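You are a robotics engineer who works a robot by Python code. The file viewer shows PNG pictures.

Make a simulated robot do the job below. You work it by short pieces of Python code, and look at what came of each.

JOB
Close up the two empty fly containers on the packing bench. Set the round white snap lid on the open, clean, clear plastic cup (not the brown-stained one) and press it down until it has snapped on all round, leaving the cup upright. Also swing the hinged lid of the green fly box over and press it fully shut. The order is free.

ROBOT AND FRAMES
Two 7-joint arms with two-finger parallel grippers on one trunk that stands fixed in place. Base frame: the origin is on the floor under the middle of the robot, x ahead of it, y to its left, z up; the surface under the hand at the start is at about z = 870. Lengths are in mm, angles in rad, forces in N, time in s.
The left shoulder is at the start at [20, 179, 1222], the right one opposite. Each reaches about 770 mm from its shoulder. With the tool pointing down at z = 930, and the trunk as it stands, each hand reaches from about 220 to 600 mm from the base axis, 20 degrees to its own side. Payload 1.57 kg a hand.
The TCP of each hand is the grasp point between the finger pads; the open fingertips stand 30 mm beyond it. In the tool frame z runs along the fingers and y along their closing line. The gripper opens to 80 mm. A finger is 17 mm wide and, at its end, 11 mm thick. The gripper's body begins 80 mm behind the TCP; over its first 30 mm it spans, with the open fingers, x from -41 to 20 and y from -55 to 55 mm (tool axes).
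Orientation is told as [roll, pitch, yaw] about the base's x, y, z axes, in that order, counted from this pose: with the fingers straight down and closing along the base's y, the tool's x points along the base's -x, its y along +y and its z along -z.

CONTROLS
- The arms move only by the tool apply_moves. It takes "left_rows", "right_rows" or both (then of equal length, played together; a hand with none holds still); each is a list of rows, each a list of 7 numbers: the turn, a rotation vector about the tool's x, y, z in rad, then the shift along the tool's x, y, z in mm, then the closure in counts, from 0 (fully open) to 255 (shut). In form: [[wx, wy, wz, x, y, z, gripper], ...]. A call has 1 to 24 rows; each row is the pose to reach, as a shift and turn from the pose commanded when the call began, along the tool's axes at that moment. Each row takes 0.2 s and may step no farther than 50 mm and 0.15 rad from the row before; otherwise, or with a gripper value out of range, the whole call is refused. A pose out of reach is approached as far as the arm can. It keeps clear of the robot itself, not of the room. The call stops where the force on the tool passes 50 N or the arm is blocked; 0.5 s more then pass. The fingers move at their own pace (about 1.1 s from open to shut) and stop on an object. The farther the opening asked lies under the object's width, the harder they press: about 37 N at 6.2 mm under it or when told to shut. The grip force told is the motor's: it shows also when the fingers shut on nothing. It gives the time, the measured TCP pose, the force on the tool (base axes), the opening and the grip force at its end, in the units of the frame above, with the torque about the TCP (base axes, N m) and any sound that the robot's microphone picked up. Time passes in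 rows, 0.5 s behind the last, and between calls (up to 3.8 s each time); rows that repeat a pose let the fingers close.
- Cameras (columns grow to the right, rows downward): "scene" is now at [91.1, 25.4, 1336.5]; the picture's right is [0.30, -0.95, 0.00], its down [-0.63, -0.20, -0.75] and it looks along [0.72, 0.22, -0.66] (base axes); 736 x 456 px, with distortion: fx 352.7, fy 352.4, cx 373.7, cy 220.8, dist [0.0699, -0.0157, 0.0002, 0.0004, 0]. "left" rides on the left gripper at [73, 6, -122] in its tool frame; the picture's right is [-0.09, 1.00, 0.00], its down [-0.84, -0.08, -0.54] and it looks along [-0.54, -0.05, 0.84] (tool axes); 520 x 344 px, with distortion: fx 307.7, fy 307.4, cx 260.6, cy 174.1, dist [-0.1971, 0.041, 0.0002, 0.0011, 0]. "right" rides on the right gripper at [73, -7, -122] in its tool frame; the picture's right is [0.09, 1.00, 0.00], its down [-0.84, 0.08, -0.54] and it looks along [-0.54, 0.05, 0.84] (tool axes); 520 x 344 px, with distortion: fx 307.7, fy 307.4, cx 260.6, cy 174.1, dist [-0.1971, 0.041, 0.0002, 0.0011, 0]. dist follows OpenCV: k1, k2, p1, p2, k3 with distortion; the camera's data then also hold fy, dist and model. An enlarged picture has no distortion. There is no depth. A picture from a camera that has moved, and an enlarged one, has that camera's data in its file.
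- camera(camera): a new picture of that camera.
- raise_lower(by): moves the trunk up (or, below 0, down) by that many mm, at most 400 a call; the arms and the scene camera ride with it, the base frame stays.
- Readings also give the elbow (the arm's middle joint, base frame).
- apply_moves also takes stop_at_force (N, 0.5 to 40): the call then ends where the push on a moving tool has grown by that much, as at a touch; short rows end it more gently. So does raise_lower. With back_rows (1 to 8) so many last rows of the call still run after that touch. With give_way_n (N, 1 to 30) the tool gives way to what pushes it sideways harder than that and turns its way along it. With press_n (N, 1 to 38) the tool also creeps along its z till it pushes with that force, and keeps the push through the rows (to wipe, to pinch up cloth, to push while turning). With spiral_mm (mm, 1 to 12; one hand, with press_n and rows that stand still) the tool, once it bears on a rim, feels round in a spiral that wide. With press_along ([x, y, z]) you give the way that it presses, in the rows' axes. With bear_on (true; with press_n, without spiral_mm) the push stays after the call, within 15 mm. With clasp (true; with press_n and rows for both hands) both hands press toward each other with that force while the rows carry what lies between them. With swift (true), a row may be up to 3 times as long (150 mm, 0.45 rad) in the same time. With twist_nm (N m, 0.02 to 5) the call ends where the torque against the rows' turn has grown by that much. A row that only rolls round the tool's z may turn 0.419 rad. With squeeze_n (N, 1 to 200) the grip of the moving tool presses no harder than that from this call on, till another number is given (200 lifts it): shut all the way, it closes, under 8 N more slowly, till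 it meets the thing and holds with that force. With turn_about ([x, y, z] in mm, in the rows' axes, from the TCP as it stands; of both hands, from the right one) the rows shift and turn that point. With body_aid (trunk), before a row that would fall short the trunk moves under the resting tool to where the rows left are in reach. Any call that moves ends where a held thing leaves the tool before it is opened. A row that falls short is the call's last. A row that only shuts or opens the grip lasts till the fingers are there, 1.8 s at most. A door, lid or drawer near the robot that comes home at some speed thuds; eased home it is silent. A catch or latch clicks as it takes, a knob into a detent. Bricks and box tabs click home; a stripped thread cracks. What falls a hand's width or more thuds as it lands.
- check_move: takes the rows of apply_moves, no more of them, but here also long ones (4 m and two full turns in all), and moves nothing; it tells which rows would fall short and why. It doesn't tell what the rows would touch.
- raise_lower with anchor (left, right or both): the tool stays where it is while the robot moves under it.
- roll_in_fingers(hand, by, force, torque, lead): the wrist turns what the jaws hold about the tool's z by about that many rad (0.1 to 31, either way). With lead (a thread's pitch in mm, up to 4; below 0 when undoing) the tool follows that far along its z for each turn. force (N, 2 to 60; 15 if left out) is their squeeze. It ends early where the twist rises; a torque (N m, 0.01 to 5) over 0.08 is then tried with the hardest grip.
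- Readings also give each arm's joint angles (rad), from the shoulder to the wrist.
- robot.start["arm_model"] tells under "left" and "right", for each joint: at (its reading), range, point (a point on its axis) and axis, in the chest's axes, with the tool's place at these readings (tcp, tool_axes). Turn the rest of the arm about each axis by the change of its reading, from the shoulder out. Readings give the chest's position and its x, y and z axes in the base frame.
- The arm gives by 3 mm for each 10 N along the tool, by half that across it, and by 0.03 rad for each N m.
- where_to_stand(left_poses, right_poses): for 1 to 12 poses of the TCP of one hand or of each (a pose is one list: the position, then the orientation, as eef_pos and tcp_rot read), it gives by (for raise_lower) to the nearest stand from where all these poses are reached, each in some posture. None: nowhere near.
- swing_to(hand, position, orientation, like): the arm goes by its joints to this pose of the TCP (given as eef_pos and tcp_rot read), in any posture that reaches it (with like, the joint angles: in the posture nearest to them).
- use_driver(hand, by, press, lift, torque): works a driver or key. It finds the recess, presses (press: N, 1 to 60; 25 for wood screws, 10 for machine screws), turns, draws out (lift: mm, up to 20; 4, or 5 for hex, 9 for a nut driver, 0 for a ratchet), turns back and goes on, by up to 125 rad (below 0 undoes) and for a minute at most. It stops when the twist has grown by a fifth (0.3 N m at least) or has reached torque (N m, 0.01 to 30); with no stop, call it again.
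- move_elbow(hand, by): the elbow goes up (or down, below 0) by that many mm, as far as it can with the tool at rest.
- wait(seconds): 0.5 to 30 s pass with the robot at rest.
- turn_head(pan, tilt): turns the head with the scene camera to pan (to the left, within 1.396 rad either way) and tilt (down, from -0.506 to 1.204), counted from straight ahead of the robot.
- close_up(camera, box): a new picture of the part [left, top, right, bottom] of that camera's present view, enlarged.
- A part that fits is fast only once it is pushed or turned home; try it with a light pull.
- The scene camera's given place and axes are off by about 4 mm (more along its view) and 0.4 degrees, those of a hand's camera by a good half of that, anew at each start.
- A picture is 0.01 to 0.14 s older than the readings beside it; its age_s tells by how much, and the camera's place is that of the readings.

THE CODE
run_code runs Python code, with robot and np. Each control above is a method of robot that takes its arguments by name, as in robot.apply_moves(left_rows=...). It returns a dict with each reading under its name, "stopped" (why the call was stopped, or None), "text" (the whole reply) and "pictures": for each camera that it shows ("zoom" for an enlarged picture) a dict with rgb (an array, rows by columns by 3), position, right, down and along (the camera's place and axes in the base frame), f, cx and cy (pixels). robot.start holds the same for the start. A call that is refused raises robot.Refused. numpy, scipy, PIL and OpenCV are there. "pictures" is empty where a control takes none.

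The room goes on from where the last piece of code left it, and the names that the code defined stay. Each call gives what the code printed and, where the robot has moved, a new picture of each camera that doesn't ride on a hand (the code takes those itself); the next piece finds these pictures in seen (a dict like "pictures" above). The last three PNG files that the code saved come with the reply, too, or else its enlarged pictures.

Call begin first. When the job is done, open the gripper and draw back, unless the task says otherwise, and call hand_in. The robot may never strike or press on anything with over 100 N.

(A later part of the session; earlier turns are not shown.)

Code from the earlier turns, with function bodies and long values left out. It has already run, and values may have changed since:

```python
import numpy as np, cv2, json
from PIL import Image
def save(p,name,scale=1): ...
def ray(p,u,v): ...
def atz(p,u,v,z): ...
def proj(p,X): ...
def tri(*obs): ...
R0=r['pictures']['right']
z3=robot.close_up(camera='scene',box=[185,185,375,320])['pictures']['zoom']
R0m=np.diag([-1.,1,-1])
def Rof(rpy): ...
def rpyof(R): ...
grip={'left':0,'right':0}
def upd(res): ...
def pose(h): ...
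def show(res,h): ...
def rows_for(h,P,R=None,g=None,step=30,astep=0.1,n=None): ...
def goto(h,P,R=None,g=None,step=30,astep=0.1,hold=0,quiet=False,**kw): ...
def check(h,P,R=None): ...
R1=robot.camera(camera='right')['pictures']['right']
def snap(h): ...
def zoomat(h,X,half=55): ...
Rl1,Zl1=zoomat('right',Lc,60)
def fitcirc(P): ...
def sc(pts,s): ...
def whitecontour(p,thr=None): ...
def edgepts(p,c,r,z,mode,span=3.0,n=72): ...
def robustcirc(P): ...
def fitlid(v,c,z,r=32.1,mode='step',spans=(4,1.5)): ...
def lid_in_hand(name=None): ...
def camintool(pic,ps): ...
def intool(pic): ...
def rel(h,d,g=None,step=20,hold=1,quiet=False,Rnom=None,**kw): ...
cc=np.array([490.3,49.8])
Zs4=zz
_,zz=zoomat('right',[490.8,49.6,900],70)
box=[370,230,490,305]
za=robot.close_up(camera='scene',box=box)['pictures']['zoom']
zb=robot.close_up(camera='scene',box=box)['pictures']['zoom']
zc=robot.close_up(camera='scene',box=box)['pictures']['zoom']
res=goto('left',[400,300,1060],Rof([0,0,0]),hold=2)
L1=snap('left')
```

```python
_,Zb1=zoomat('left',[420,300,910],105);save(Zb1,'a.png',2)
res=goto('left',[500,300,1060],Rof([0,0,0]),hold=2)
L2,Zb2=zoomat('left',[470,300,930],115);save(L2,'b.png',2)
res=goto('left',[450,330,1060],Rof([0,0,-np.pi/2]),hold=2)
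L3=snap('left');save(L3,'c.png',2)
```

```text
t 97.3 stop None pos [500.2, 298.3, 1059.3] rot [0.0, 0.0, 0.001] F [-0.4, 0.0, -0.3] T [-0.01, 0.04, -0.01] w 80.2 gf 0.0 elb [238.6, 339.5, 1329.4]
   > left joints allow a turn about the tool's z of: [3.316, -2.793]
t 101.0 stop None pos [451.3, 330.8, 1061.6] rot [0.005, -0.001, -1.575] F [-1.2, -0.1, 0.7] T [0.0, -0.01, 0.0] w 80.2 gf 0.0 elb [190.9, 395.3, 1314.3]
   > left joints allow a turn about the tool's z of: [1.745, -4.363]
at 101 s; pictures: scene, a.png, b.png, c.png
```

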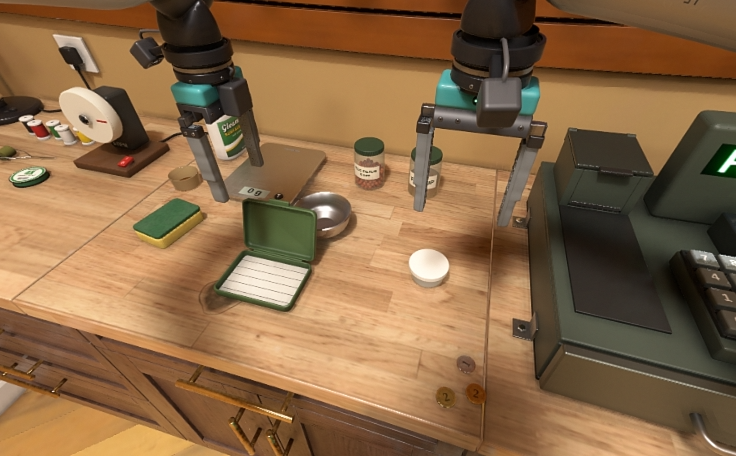

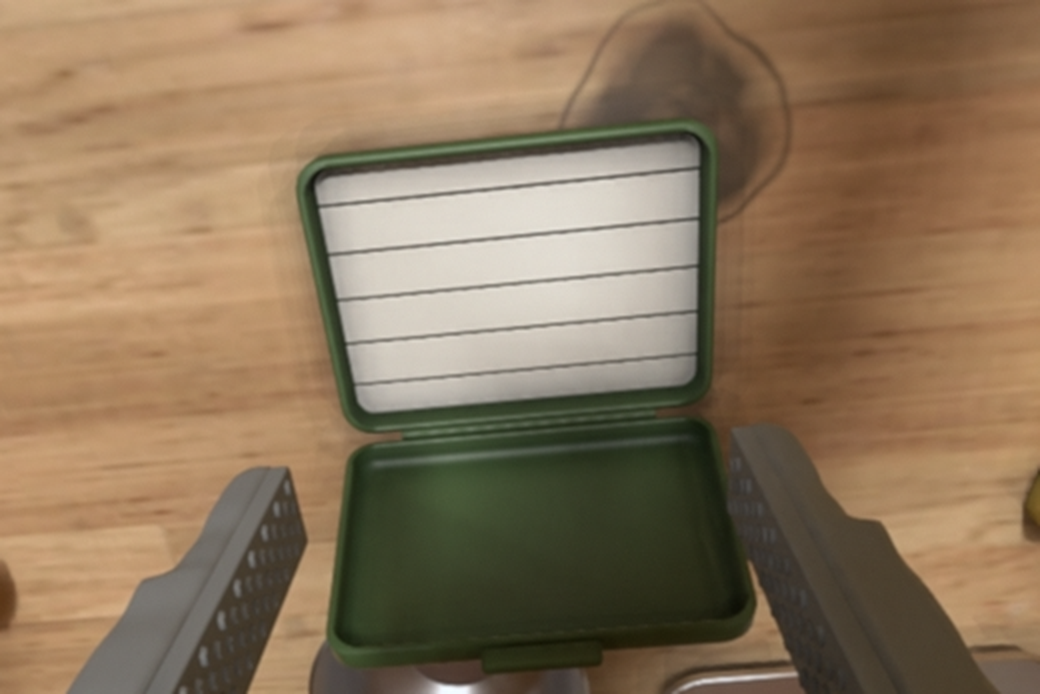

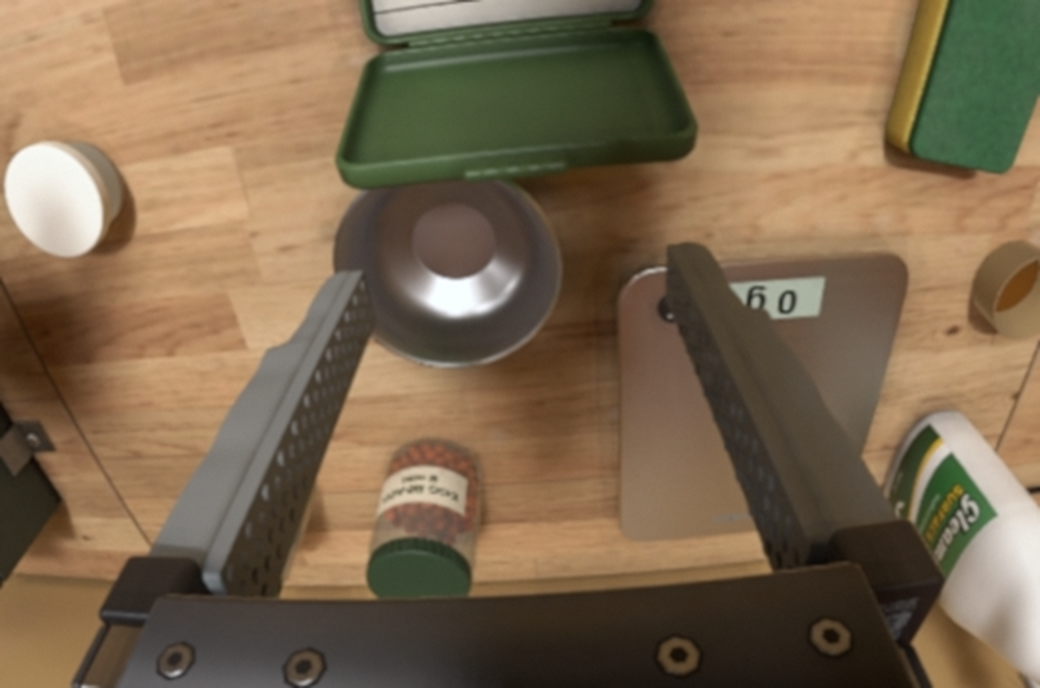

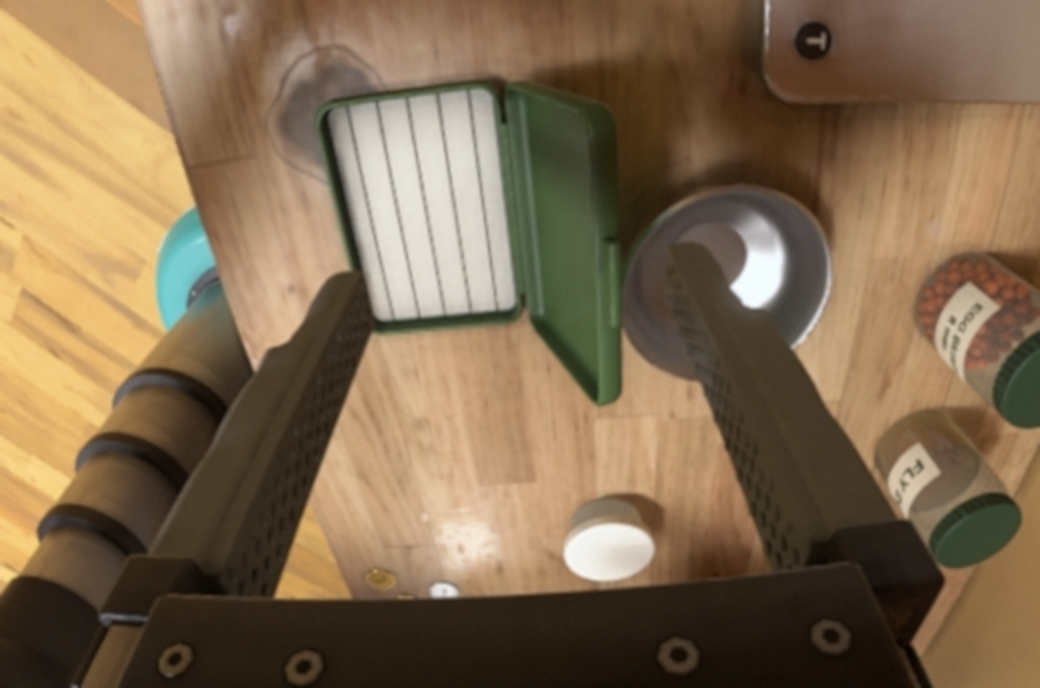

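```python
def T(*o): return tri(*[(p,(u+.5)/s-.5,(v+.5)/s-.5) for p,u,v,s in o])
hr=T((Zb1,402,437,2),(L2,408,46,2),(L3,524,294,2));print('hinge R',hr)
hl=T((Zb1,657,413,2),(L2,612,24,2),(L3,505,123,2));print('hinge L',hl)
tr_=T((Zb1,483,660,2),(L2,466,175,2),(L3,612,325,2));print('tab R',tr_)
tl=T((Zb1,602,655,2),(L2,566,167,2),(L3,612,240,2));print('tab L',tl)
print('scene hinge',T((Zb1,402,437,2),(z3,437,257,1)),T((Zb1,657,413,2),(z3,277,218,1)))
print('scene tab',T((Zb1,483,660,2),(z3,394,62,1)),T((Zb1,602,655,2),(z3,328,50,1)))
print('front edge',[atz(Zb1,u/2,v/2,886) for u,v in ((330,158),(500,140),(680,122))])
print('sides',[atz(Zb1,u/2,v/2,886) for u,v in ((298,195),(345,410),(716,150),(711,380))])
print('lid top back',T((Zb1,352,666,2),(L2,362,188,2),(L3,619,395,2)),T((Zb1,735,637,2),(L2,675,160,2),(L3,613,115,2)))
print('bowl',T((L1,473,425,2),(L2,448,268,2),(L3,727,282,2)))
for zz_ in (900,905,910): print(zz_,fitcirc([atz(L2,u/2,v/2,zz_) for u,v in ((335,255),(350,305),(400,353),(455,367),(520,345),(562,270),(540,205))]))
print('scale corner',atz(L2,625/2,280/2,885),atz(L2,900/2,258/2,885))
```

```text
hinge R (array([447.11, 254.97, 897.66]), [0.500169772981514, 2.3308288466690215, 1.9446572722369924])
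hinge L (array([446.61, 343.54, 896.62]), [0.1816430484402881, 1.999909791547148, 1.8319874239075364])
tab R (array([483.34, 282.18, 980.64]), [0.9507657377392039, 3.1138674915930973, 2.2636040534679527])
tab L (array([484.36, 316.24, 979.9 ]), [0.4459458454164401, 2.872786147102914, 2.548768967574999])
scene hinge (array([441.93, 257.76, 895.84]), [5.648644923081327, 5.648644923081487]) (array([440.54, 346.28, 897.18]), [5.997794088366983, 5.997794088366859])
scene tab (array([472.94, 284.28, 987.94]), [2.9042660056899523, 2.9042660056900913]) (array([471.33, 317.19, 989.82]), [4.074670527383245, 4.074670527383134])
front edge [array([359.19, 246.5 , 886.  ]), array([359.02, 298.59, 886.  ]), array([359.12, 352.63, 886.  ])]
sides [array([368.59, 234.41, 886.  ]), array([439.83, 234.94, 886.  ]), array([367.74, 363.57, 886.  ]), array([440.61, 363.98, 886.  ])]
lid top back (array([486.22, 243.42, 974.58]), [1.1110015861897555, 2.707538168199933, 1.9887580769466462]) (array([488.23, 356.62, 968.88]), [1.1068867110780134, 3.311276427191115, 3.8419799332542715])
bowl (array([549.93, 258.92, 910.51]), [0.3256101309287017, 2.0643297954437747, 1.8554107829920312])
900 (array([559.32, 256.78]), np.float64(57.70616864039513), np.float64(0.5645944515487463))
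905 (array([556.99, 257.65]), np.float64(56.68046354547766), np.float64(0.5545590009346639))
910 (array([554.65, 258.52]), np.float64(55.65475845055039), np.float64(0.5445235503205359))
scale corner [579.87 348.17 885.  ] [577.29 507.6  885.  ]
at 101 s; pictures: none, as the robot has not moved
```

```python
print('hinge R',T((R0,612,158,1.5),(R1,885,197,2),(Rl1,842,355,2),(L3,524,294,2),(Zb1,402,437,2)))
print('tab R',T((R0,670,241,1.5),(R1,1000,372,2),(Rl1,958,586,2),(L3,612,325,2),(L2,466,175,2)))
res=goto('left',[512,299,1050],Rof([0,0,0]),g=150,hold=2)
res=goto('left',[512,299,1015],Rof([0,0,0]),step=10,hold=1,stop_at_force=3)
L4=snap('left');save(L4,'a.png',2)
bbox=[185,165,385,320]
zb=robot.close_up(camera='scene',box=bbox)['pictures']['zoom'];save(zb,'b.png',1.3)
```

```text
hinge R (array([445.05, 253.73, 893.19]), [2.309381487514996, 2.993315994499695, 1.98868518845001, 0.6023876333009195, 3.470253728313123])
tab R (array([483.22, 281.39, 977.27]), [0.6976422872856938, 1.4367018607394242, 1.3885265138206233, 1.9979533395868163, 4.172061102047927])
t 104.7 stop None pos [511.5, 301.2, 1048.5] rot [-0.004, 0.005, 0.002] F [0.7, -0.2, -0.7] T [-0.04, 0.01, -0.02] w 33.5 gf 0.1 elb [249.9, 332.1, 1319.2]
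   > left joints allow a turn about the tool's z of: [3.142, -2.793]
t 106.7 stop None pos [512.1, 298.9, 1014.2] rot [0.006, -0.002, 0.0] F [0.5, 0.7, 0.8] T [0.01, -0.01, 0.01] w 33.5 gf 0.1 elb [254.8, 333.4, 1305.7]
   > left joints allow a turn about the tool's z of: [3.142, -2.793]
at 107 s; pictures: scene, a.png, b.png
```

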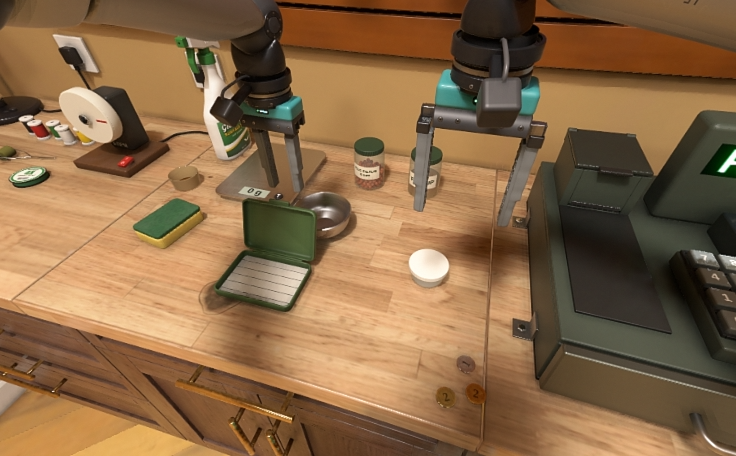

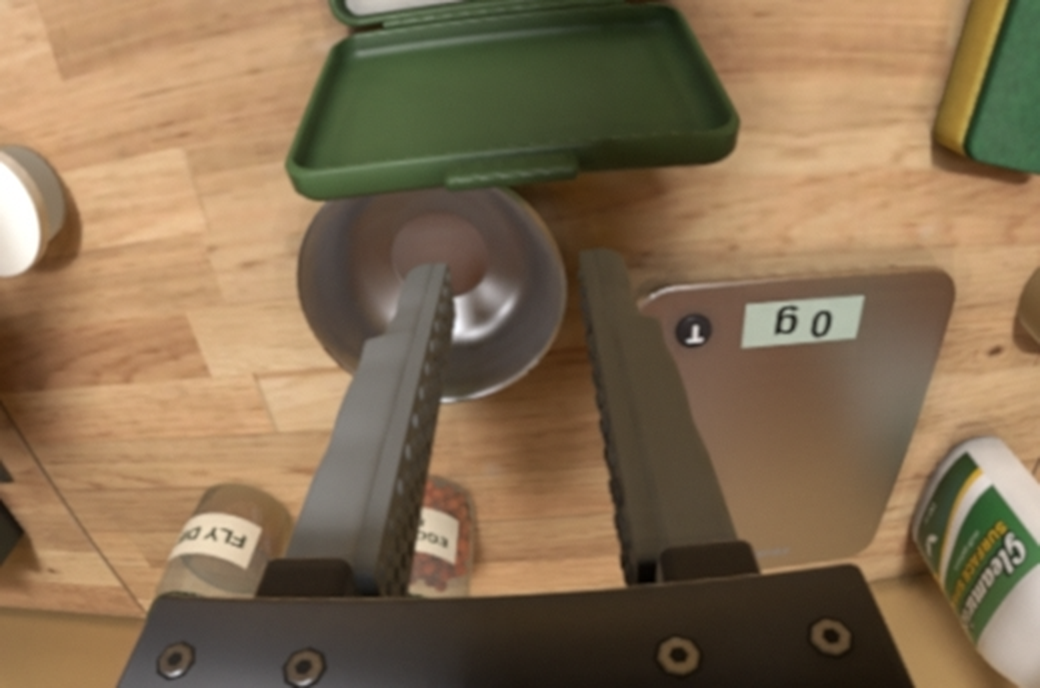

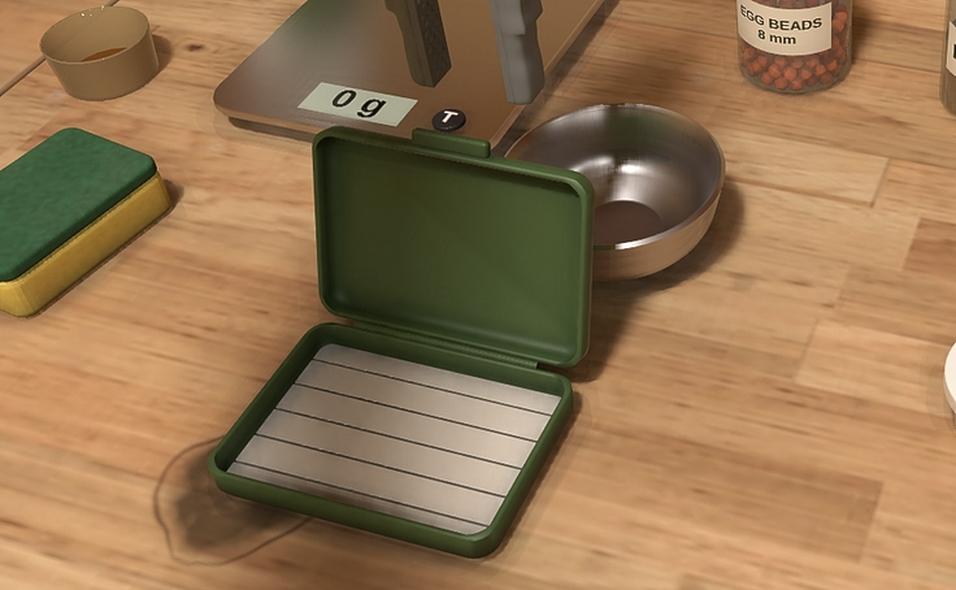

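```python
res=goto('left',[511,299,990],Rof([0,0,0]),step=6,hold=1,stop_at_force=3)
res=goto('left',[472,299,992],Rof([0,0,0]),step=3,hold=1,stop_at_force=3)
save(snap('left'),'a.png',2)
zb=robot.close_up(camera='scene',box=bbox)['pictures']['zoom'];save(zb,'b.png',1.3)
```

```text
t 108.1 stop None pos [510.3, 299.1, 989.8] rot [-0.003, -0.001, -0.004] F [0.1, 0.9, 0.0] T [-0.01, 0.02, 0.04] w 33.5 gf 0.0 elb [261.3, 325.4, 1300.1]
   > left joints allow a turn about the tool's z of: [3.142, -2.793]
t 111.2 stop None pos [473.0, 299.2, 993.0] rot [-0.003, -0.001, -0.004] F [0.7, -0.1, 0.1] T [0.02, -0.02, 0.0] w 33.5 gf 0.2 elb [234.7, 350.7, 1320.1]
   > left joints allow a turn about the tool's z of: [3.316, -2.793]
at 111 s; pictures: scene, a.png, b.png
```

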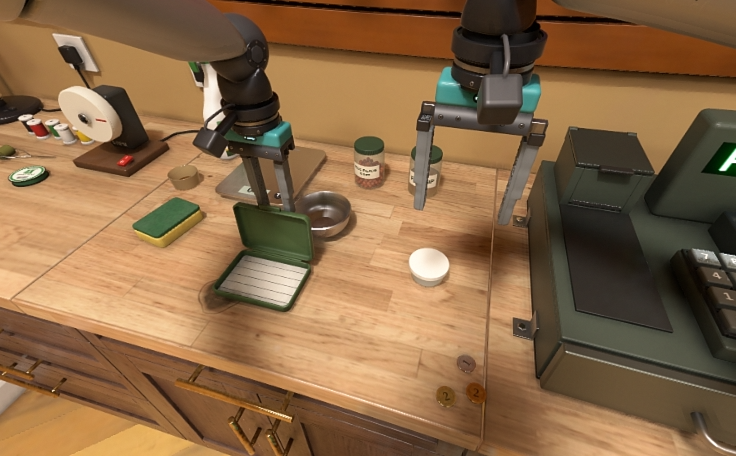

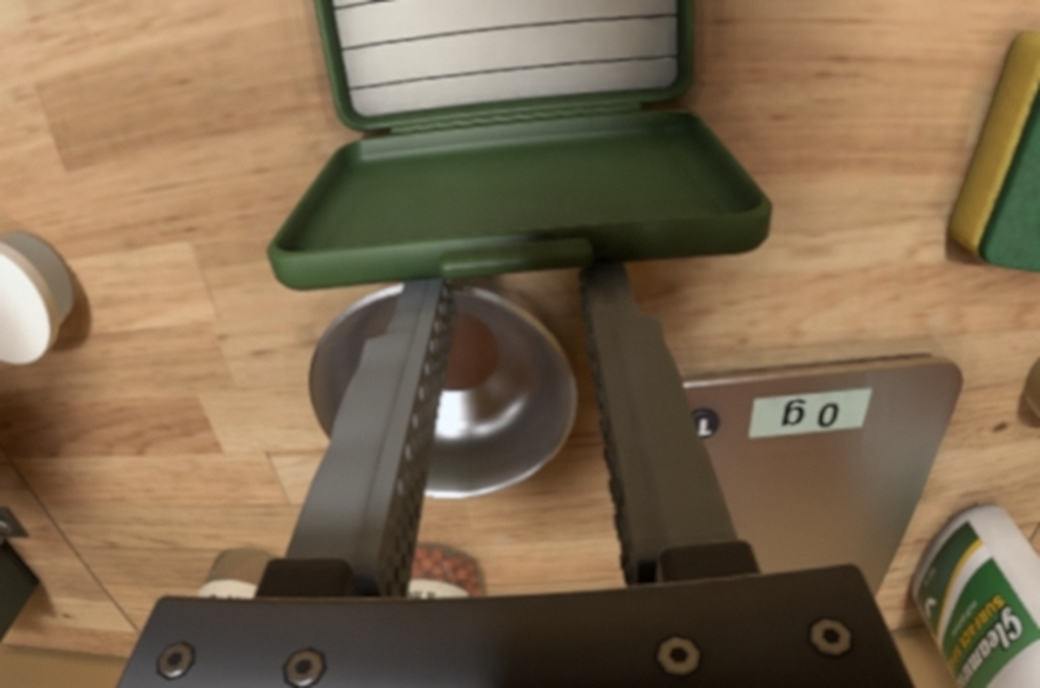

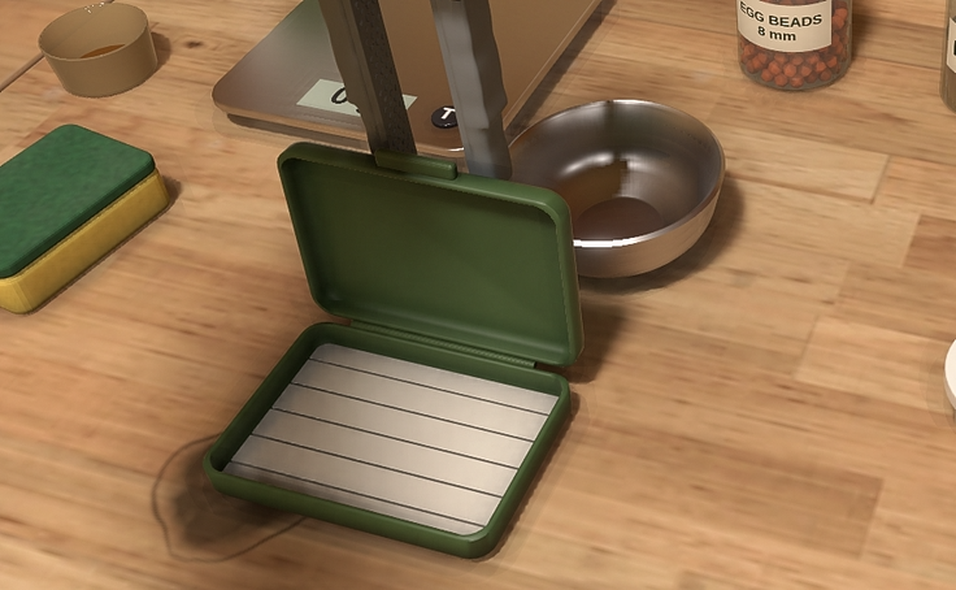

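```python
H=np.array([443.,890.]);RAD=75.5
def tcp_at(phi,rad=RAD): 
    a=np.radians(phi);return np.array([H[0]+rad*np.cos(a)+8.5,299,H[1]+rad*np.sin(a)+30])
def arc(ph0,ph1,n,**kw):
    _,Rc=pose('left');P0=tcp_at(ph0)
    rows=[[0,0,0,*map(float,R0m.T@(tcp_at(ph)-P0)),grip['left']] for ph in np.linspace(ph0,ph1,n+1)[1:]]
    res=upd(robot.apply_moves(left_rows=rows,**kw));show(res,'left');return res
print(tcp_at(74),tcp_at(125))
res=arc(74,125,22,stop_at_force=4)
save(snap('left'),'a.png',2)
zb=robot.close_up(camera='scene',box=bbox)['pictures']['zoom'];save(zb,'b.png',1.3)
```

```text
[472.31 299.   992.58] [408.19 299.   981.85]
t 116.1 stop None pos [407.3, 298.2, 982.2] rot [-0.003, -0.003, -0.002] F [-1.8, -0.9, 0.3] T [0.01, -0.02, 0.0] w 33.5 gf 0.0 elb [198.2, 380.2, 1338.7]
   > left joints allow a turn about the tool's z of: [3.491, -2.618]
at 116 s; pictures: scene, a.png, b.png
```

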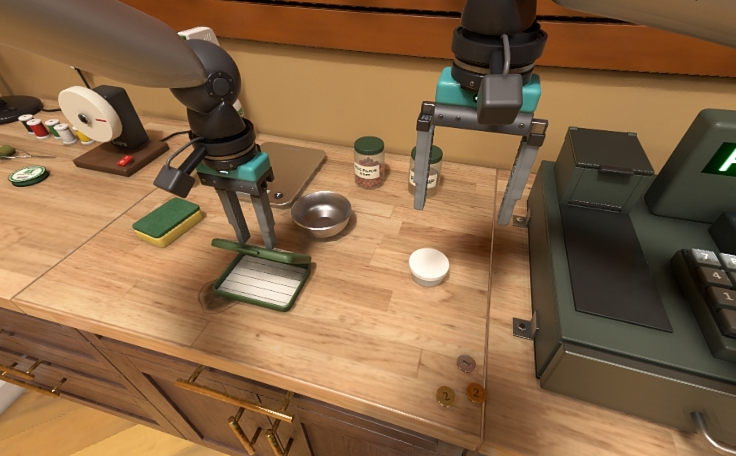

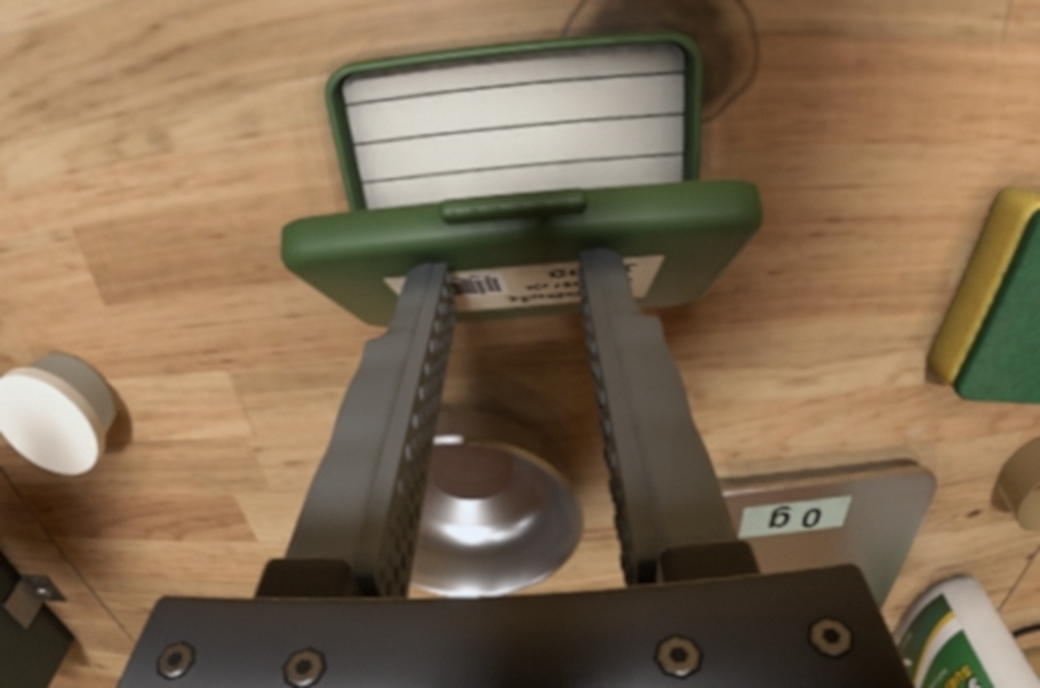

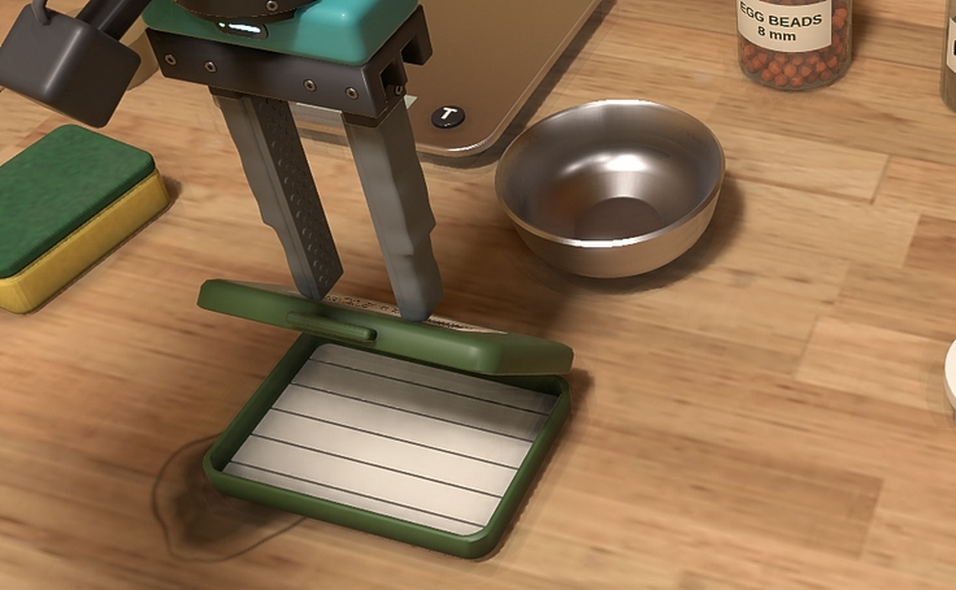

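```python
res=arc(125,163,18,stop_at_force=4)
res=rel('left',[0,0,-20],Rnom=R0m,step=1,hold=0,stop_at_force=4)
save(snap('left'),'a.png',2)
bbox2=[200,235,330,320]
zb=robot.close_up(camera='scene',box=bbox2)['pictures']['zoom'];save(zb,'b.png',1.3)
```

```text
t 120.0 stop None pos [378.3, 298.3, 942.2] rot [-0.003, -0.001, -0.002] F [0.0, 0.0, -0.7] T [-0.01, 0.0, 0.02] w 33.5 gf 0.0 elb [193.6, 382.1, 1332.7]
   > left joints allow a turn about the tool's z of: [3.665, -2.618]
t 123.8 stop stopped in row 16 (left hand): the force on the tool changed by as much as was asked; the commanded pose now lies on the row's line, as far along as the tool got pos [379.4, 297.4, 929.1] rot [-0.003, -0.001, -0.004] F [0.4, 0.4, 0.2] T [0.03, 0.02, 0.02] w 33.5 gf 0.0 elb [201.2, 381.1, 1325.9]
   > left joints allow a turn about the tool's z of: [3.665, -2.618]
   > heard: click
   > stopped in row 16 (left hand): the force on the tool changed by as much as was asked; the commanded pose now lies on the row's line, as far along as the tool got
at 124 s; pictures: scene, a.png, b.png
```

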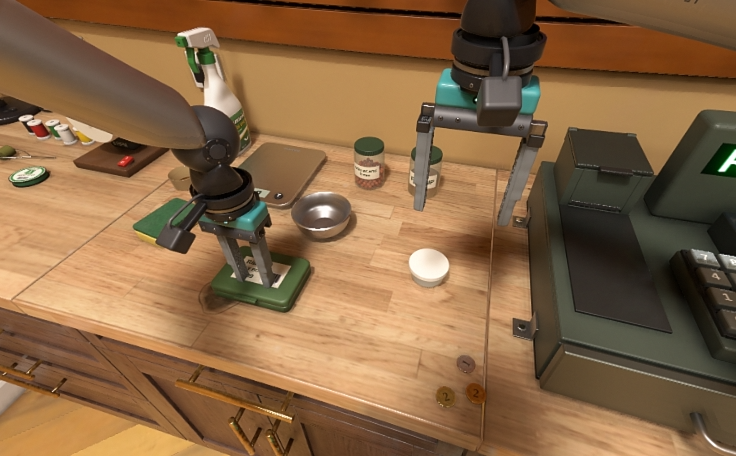

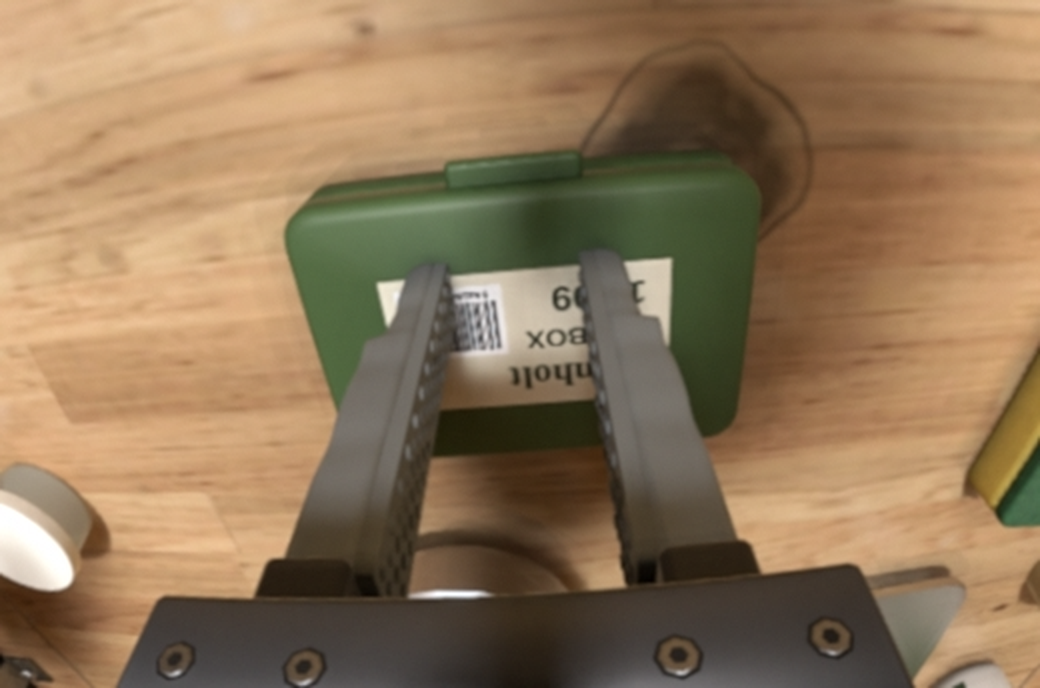

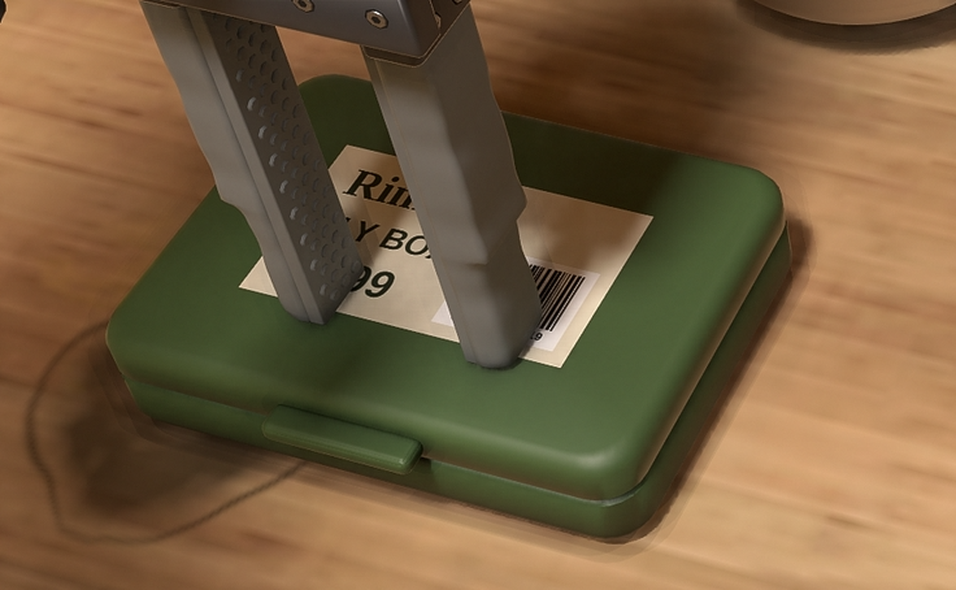

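```python
res=upd(robot.apply_moves(left_rows=[[0,0,0,0,0,0,150]]*12,press_n=18));show(res,'left')
zp=robot.close_up(camera='scene',box=bbox2)['pictures']['zoom'];save(zp,'a.png',1.3)
res=rel('left',[0,0,20],Rnom=R0m,step=4)
res=rel('left',[0,0,60],Rnom=R0m,step=15,g=0,hold=3)
res=upd(robot.wait(seconds=2));show(res,'left')
zq=robot.close_up(camera='scene',box=bbox2)['pictures']['zoom'];save(zq,'b.png',1.3)
```

```text
t 126.5 stop None pos [379.7, 297.1, 928.8] rot [-0.001, -0.003, -0.002] F [-3.3, 2.4, 18.1] T [0.07, 0.12, 0.0] w 33.5 gf 0.2 elb [201.9, 381.0, 1325.5]
   > left joints allow a turn about the tool's z of: [3.665, -2.618]
t 127.7 stop None pos [379.8, 298.3, 941.3] rot [-0.003, -0.003, -0.004] F [0.4, 0.4, -0.1] T [-0.01, 0.02, -0.02] w 33.5 gf 0.2 elb [197.8, 385.1, 1331.0]
   > left joints allow a turn about the tool's z of: [3.665, -2.618]
t 129.2 stop None pos [378.5, 297.9, 1001.7] rot [-0.003, -0.005, 0.006] F [0.5, 0.2, 0.2] T [0.0, 0.0, 0.0] w 79.9 gf 0.0 elb [168.8, 391.3, 1356.1]
   > left joints allow a turn about the tool's z of: [3.665, -2.618]
t 131.2 stop None pos [378.6, 298.0, 1001.5] rot [-0.003, -0.005, 0.006] F [-0.6, -0.3, 0.8] T [0.0, 0.0, -0.01] w 79.9 gf 0.1 elb [168.8, 391.3, 1356.1]
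at 131 s; pictures: scene, a.png, b.png
```

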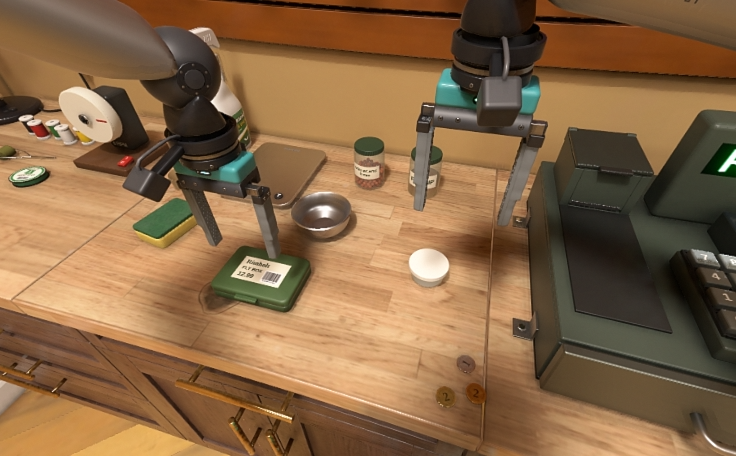

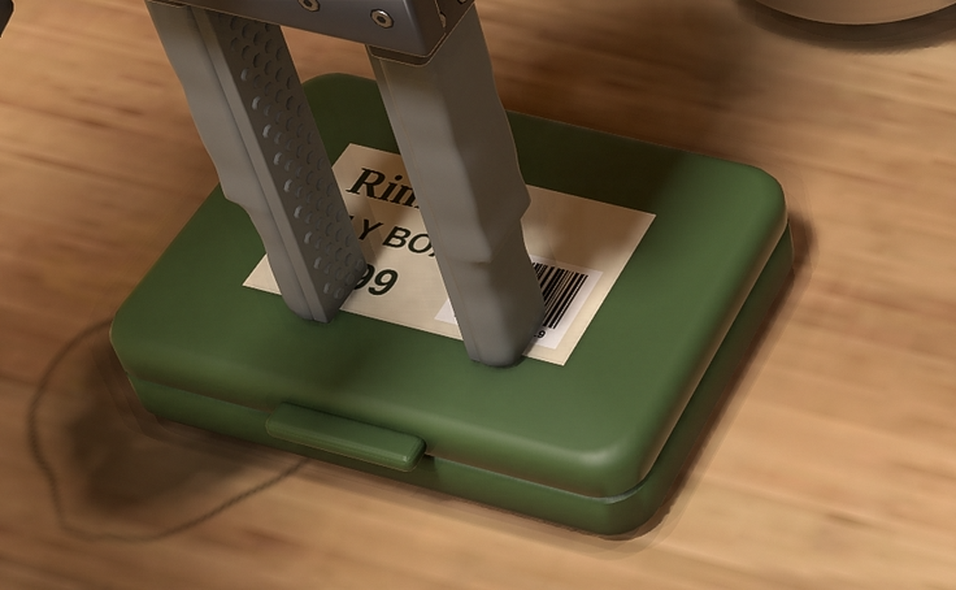

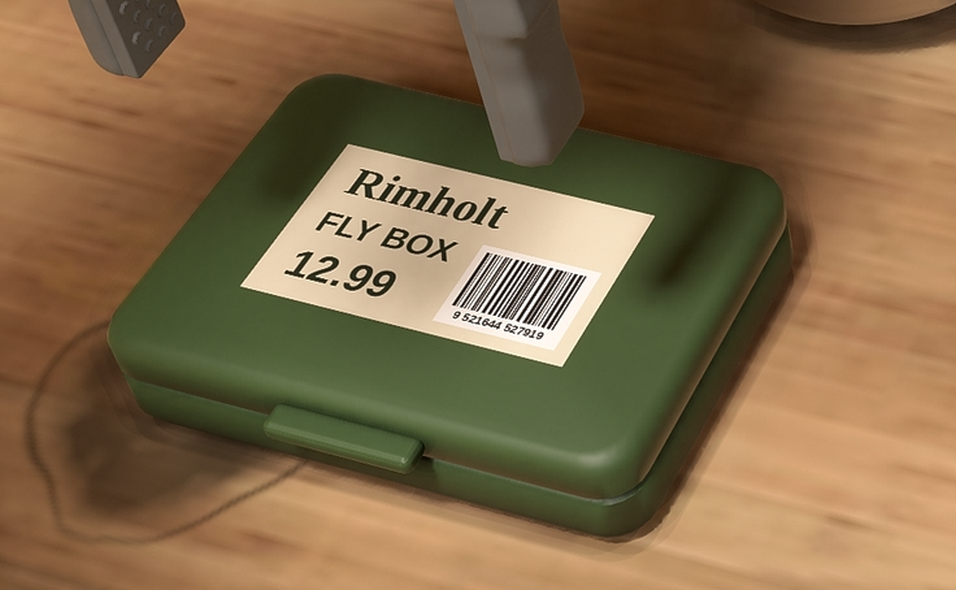

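```python
res=goto('left',[373,400,1143],Rof([0,0,0]),hold=1)
res=goto('right',[398,20,1160],Rof([0,0,0]),hold=1)
zf=robot.close_up(camera='scene',box=[160,150,480,348])['pictures']['zoom'];save(zf,'a.png',1.4)
```

```text
t 133.0 stop None pos [374.0, 400.3, 1144.0] rot [0.003, 0.006, -0.002] F [0.5, -1.2, 0.1] T [-0.03, 0.04, -0.01] w 79.9 gf 0.0 elb [106.2, 413.1, 1374.7]
   > left joints allow a turn about the tool's z of: [3.142, -3.142]
t 134.1 stop None pos [399.0, 20.1, 1158.9] rot [0.001, 0.0, 0.003] F [0.2, -1.2, 0.4] T [-0.02, 0.01, 0.01] w 79.9 gf 0.1 elb [293.7, -223.2, 1308.4]
   > right joints allow a turn about the tool's z of: [5.411, -1.047]
at 134 s; pictures: scene, a.png
```

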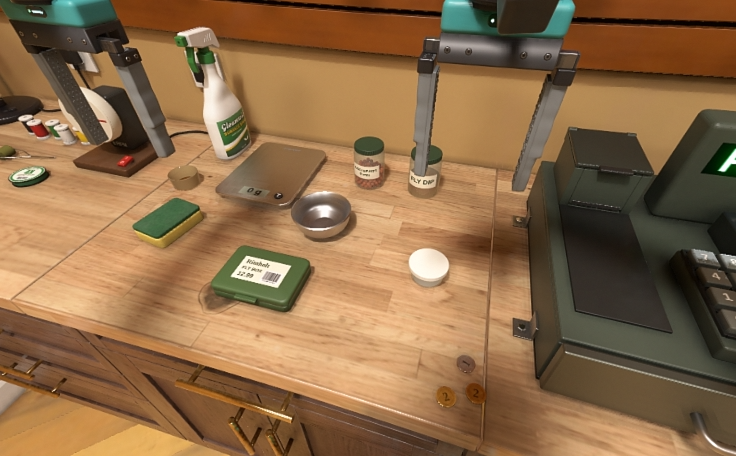

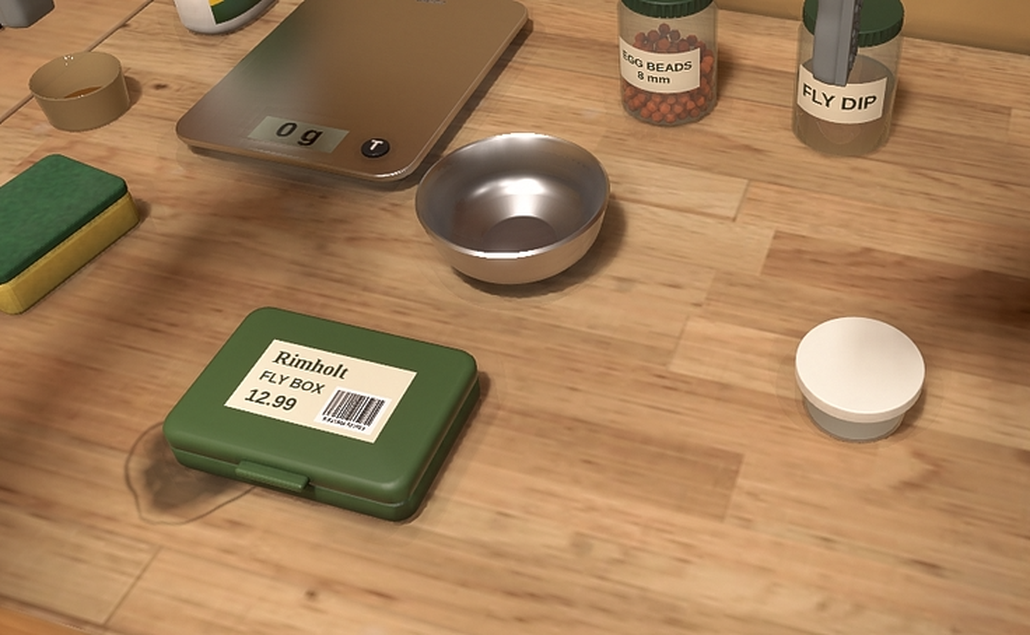

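Request:
hand_in()

```text
Handed in.
```

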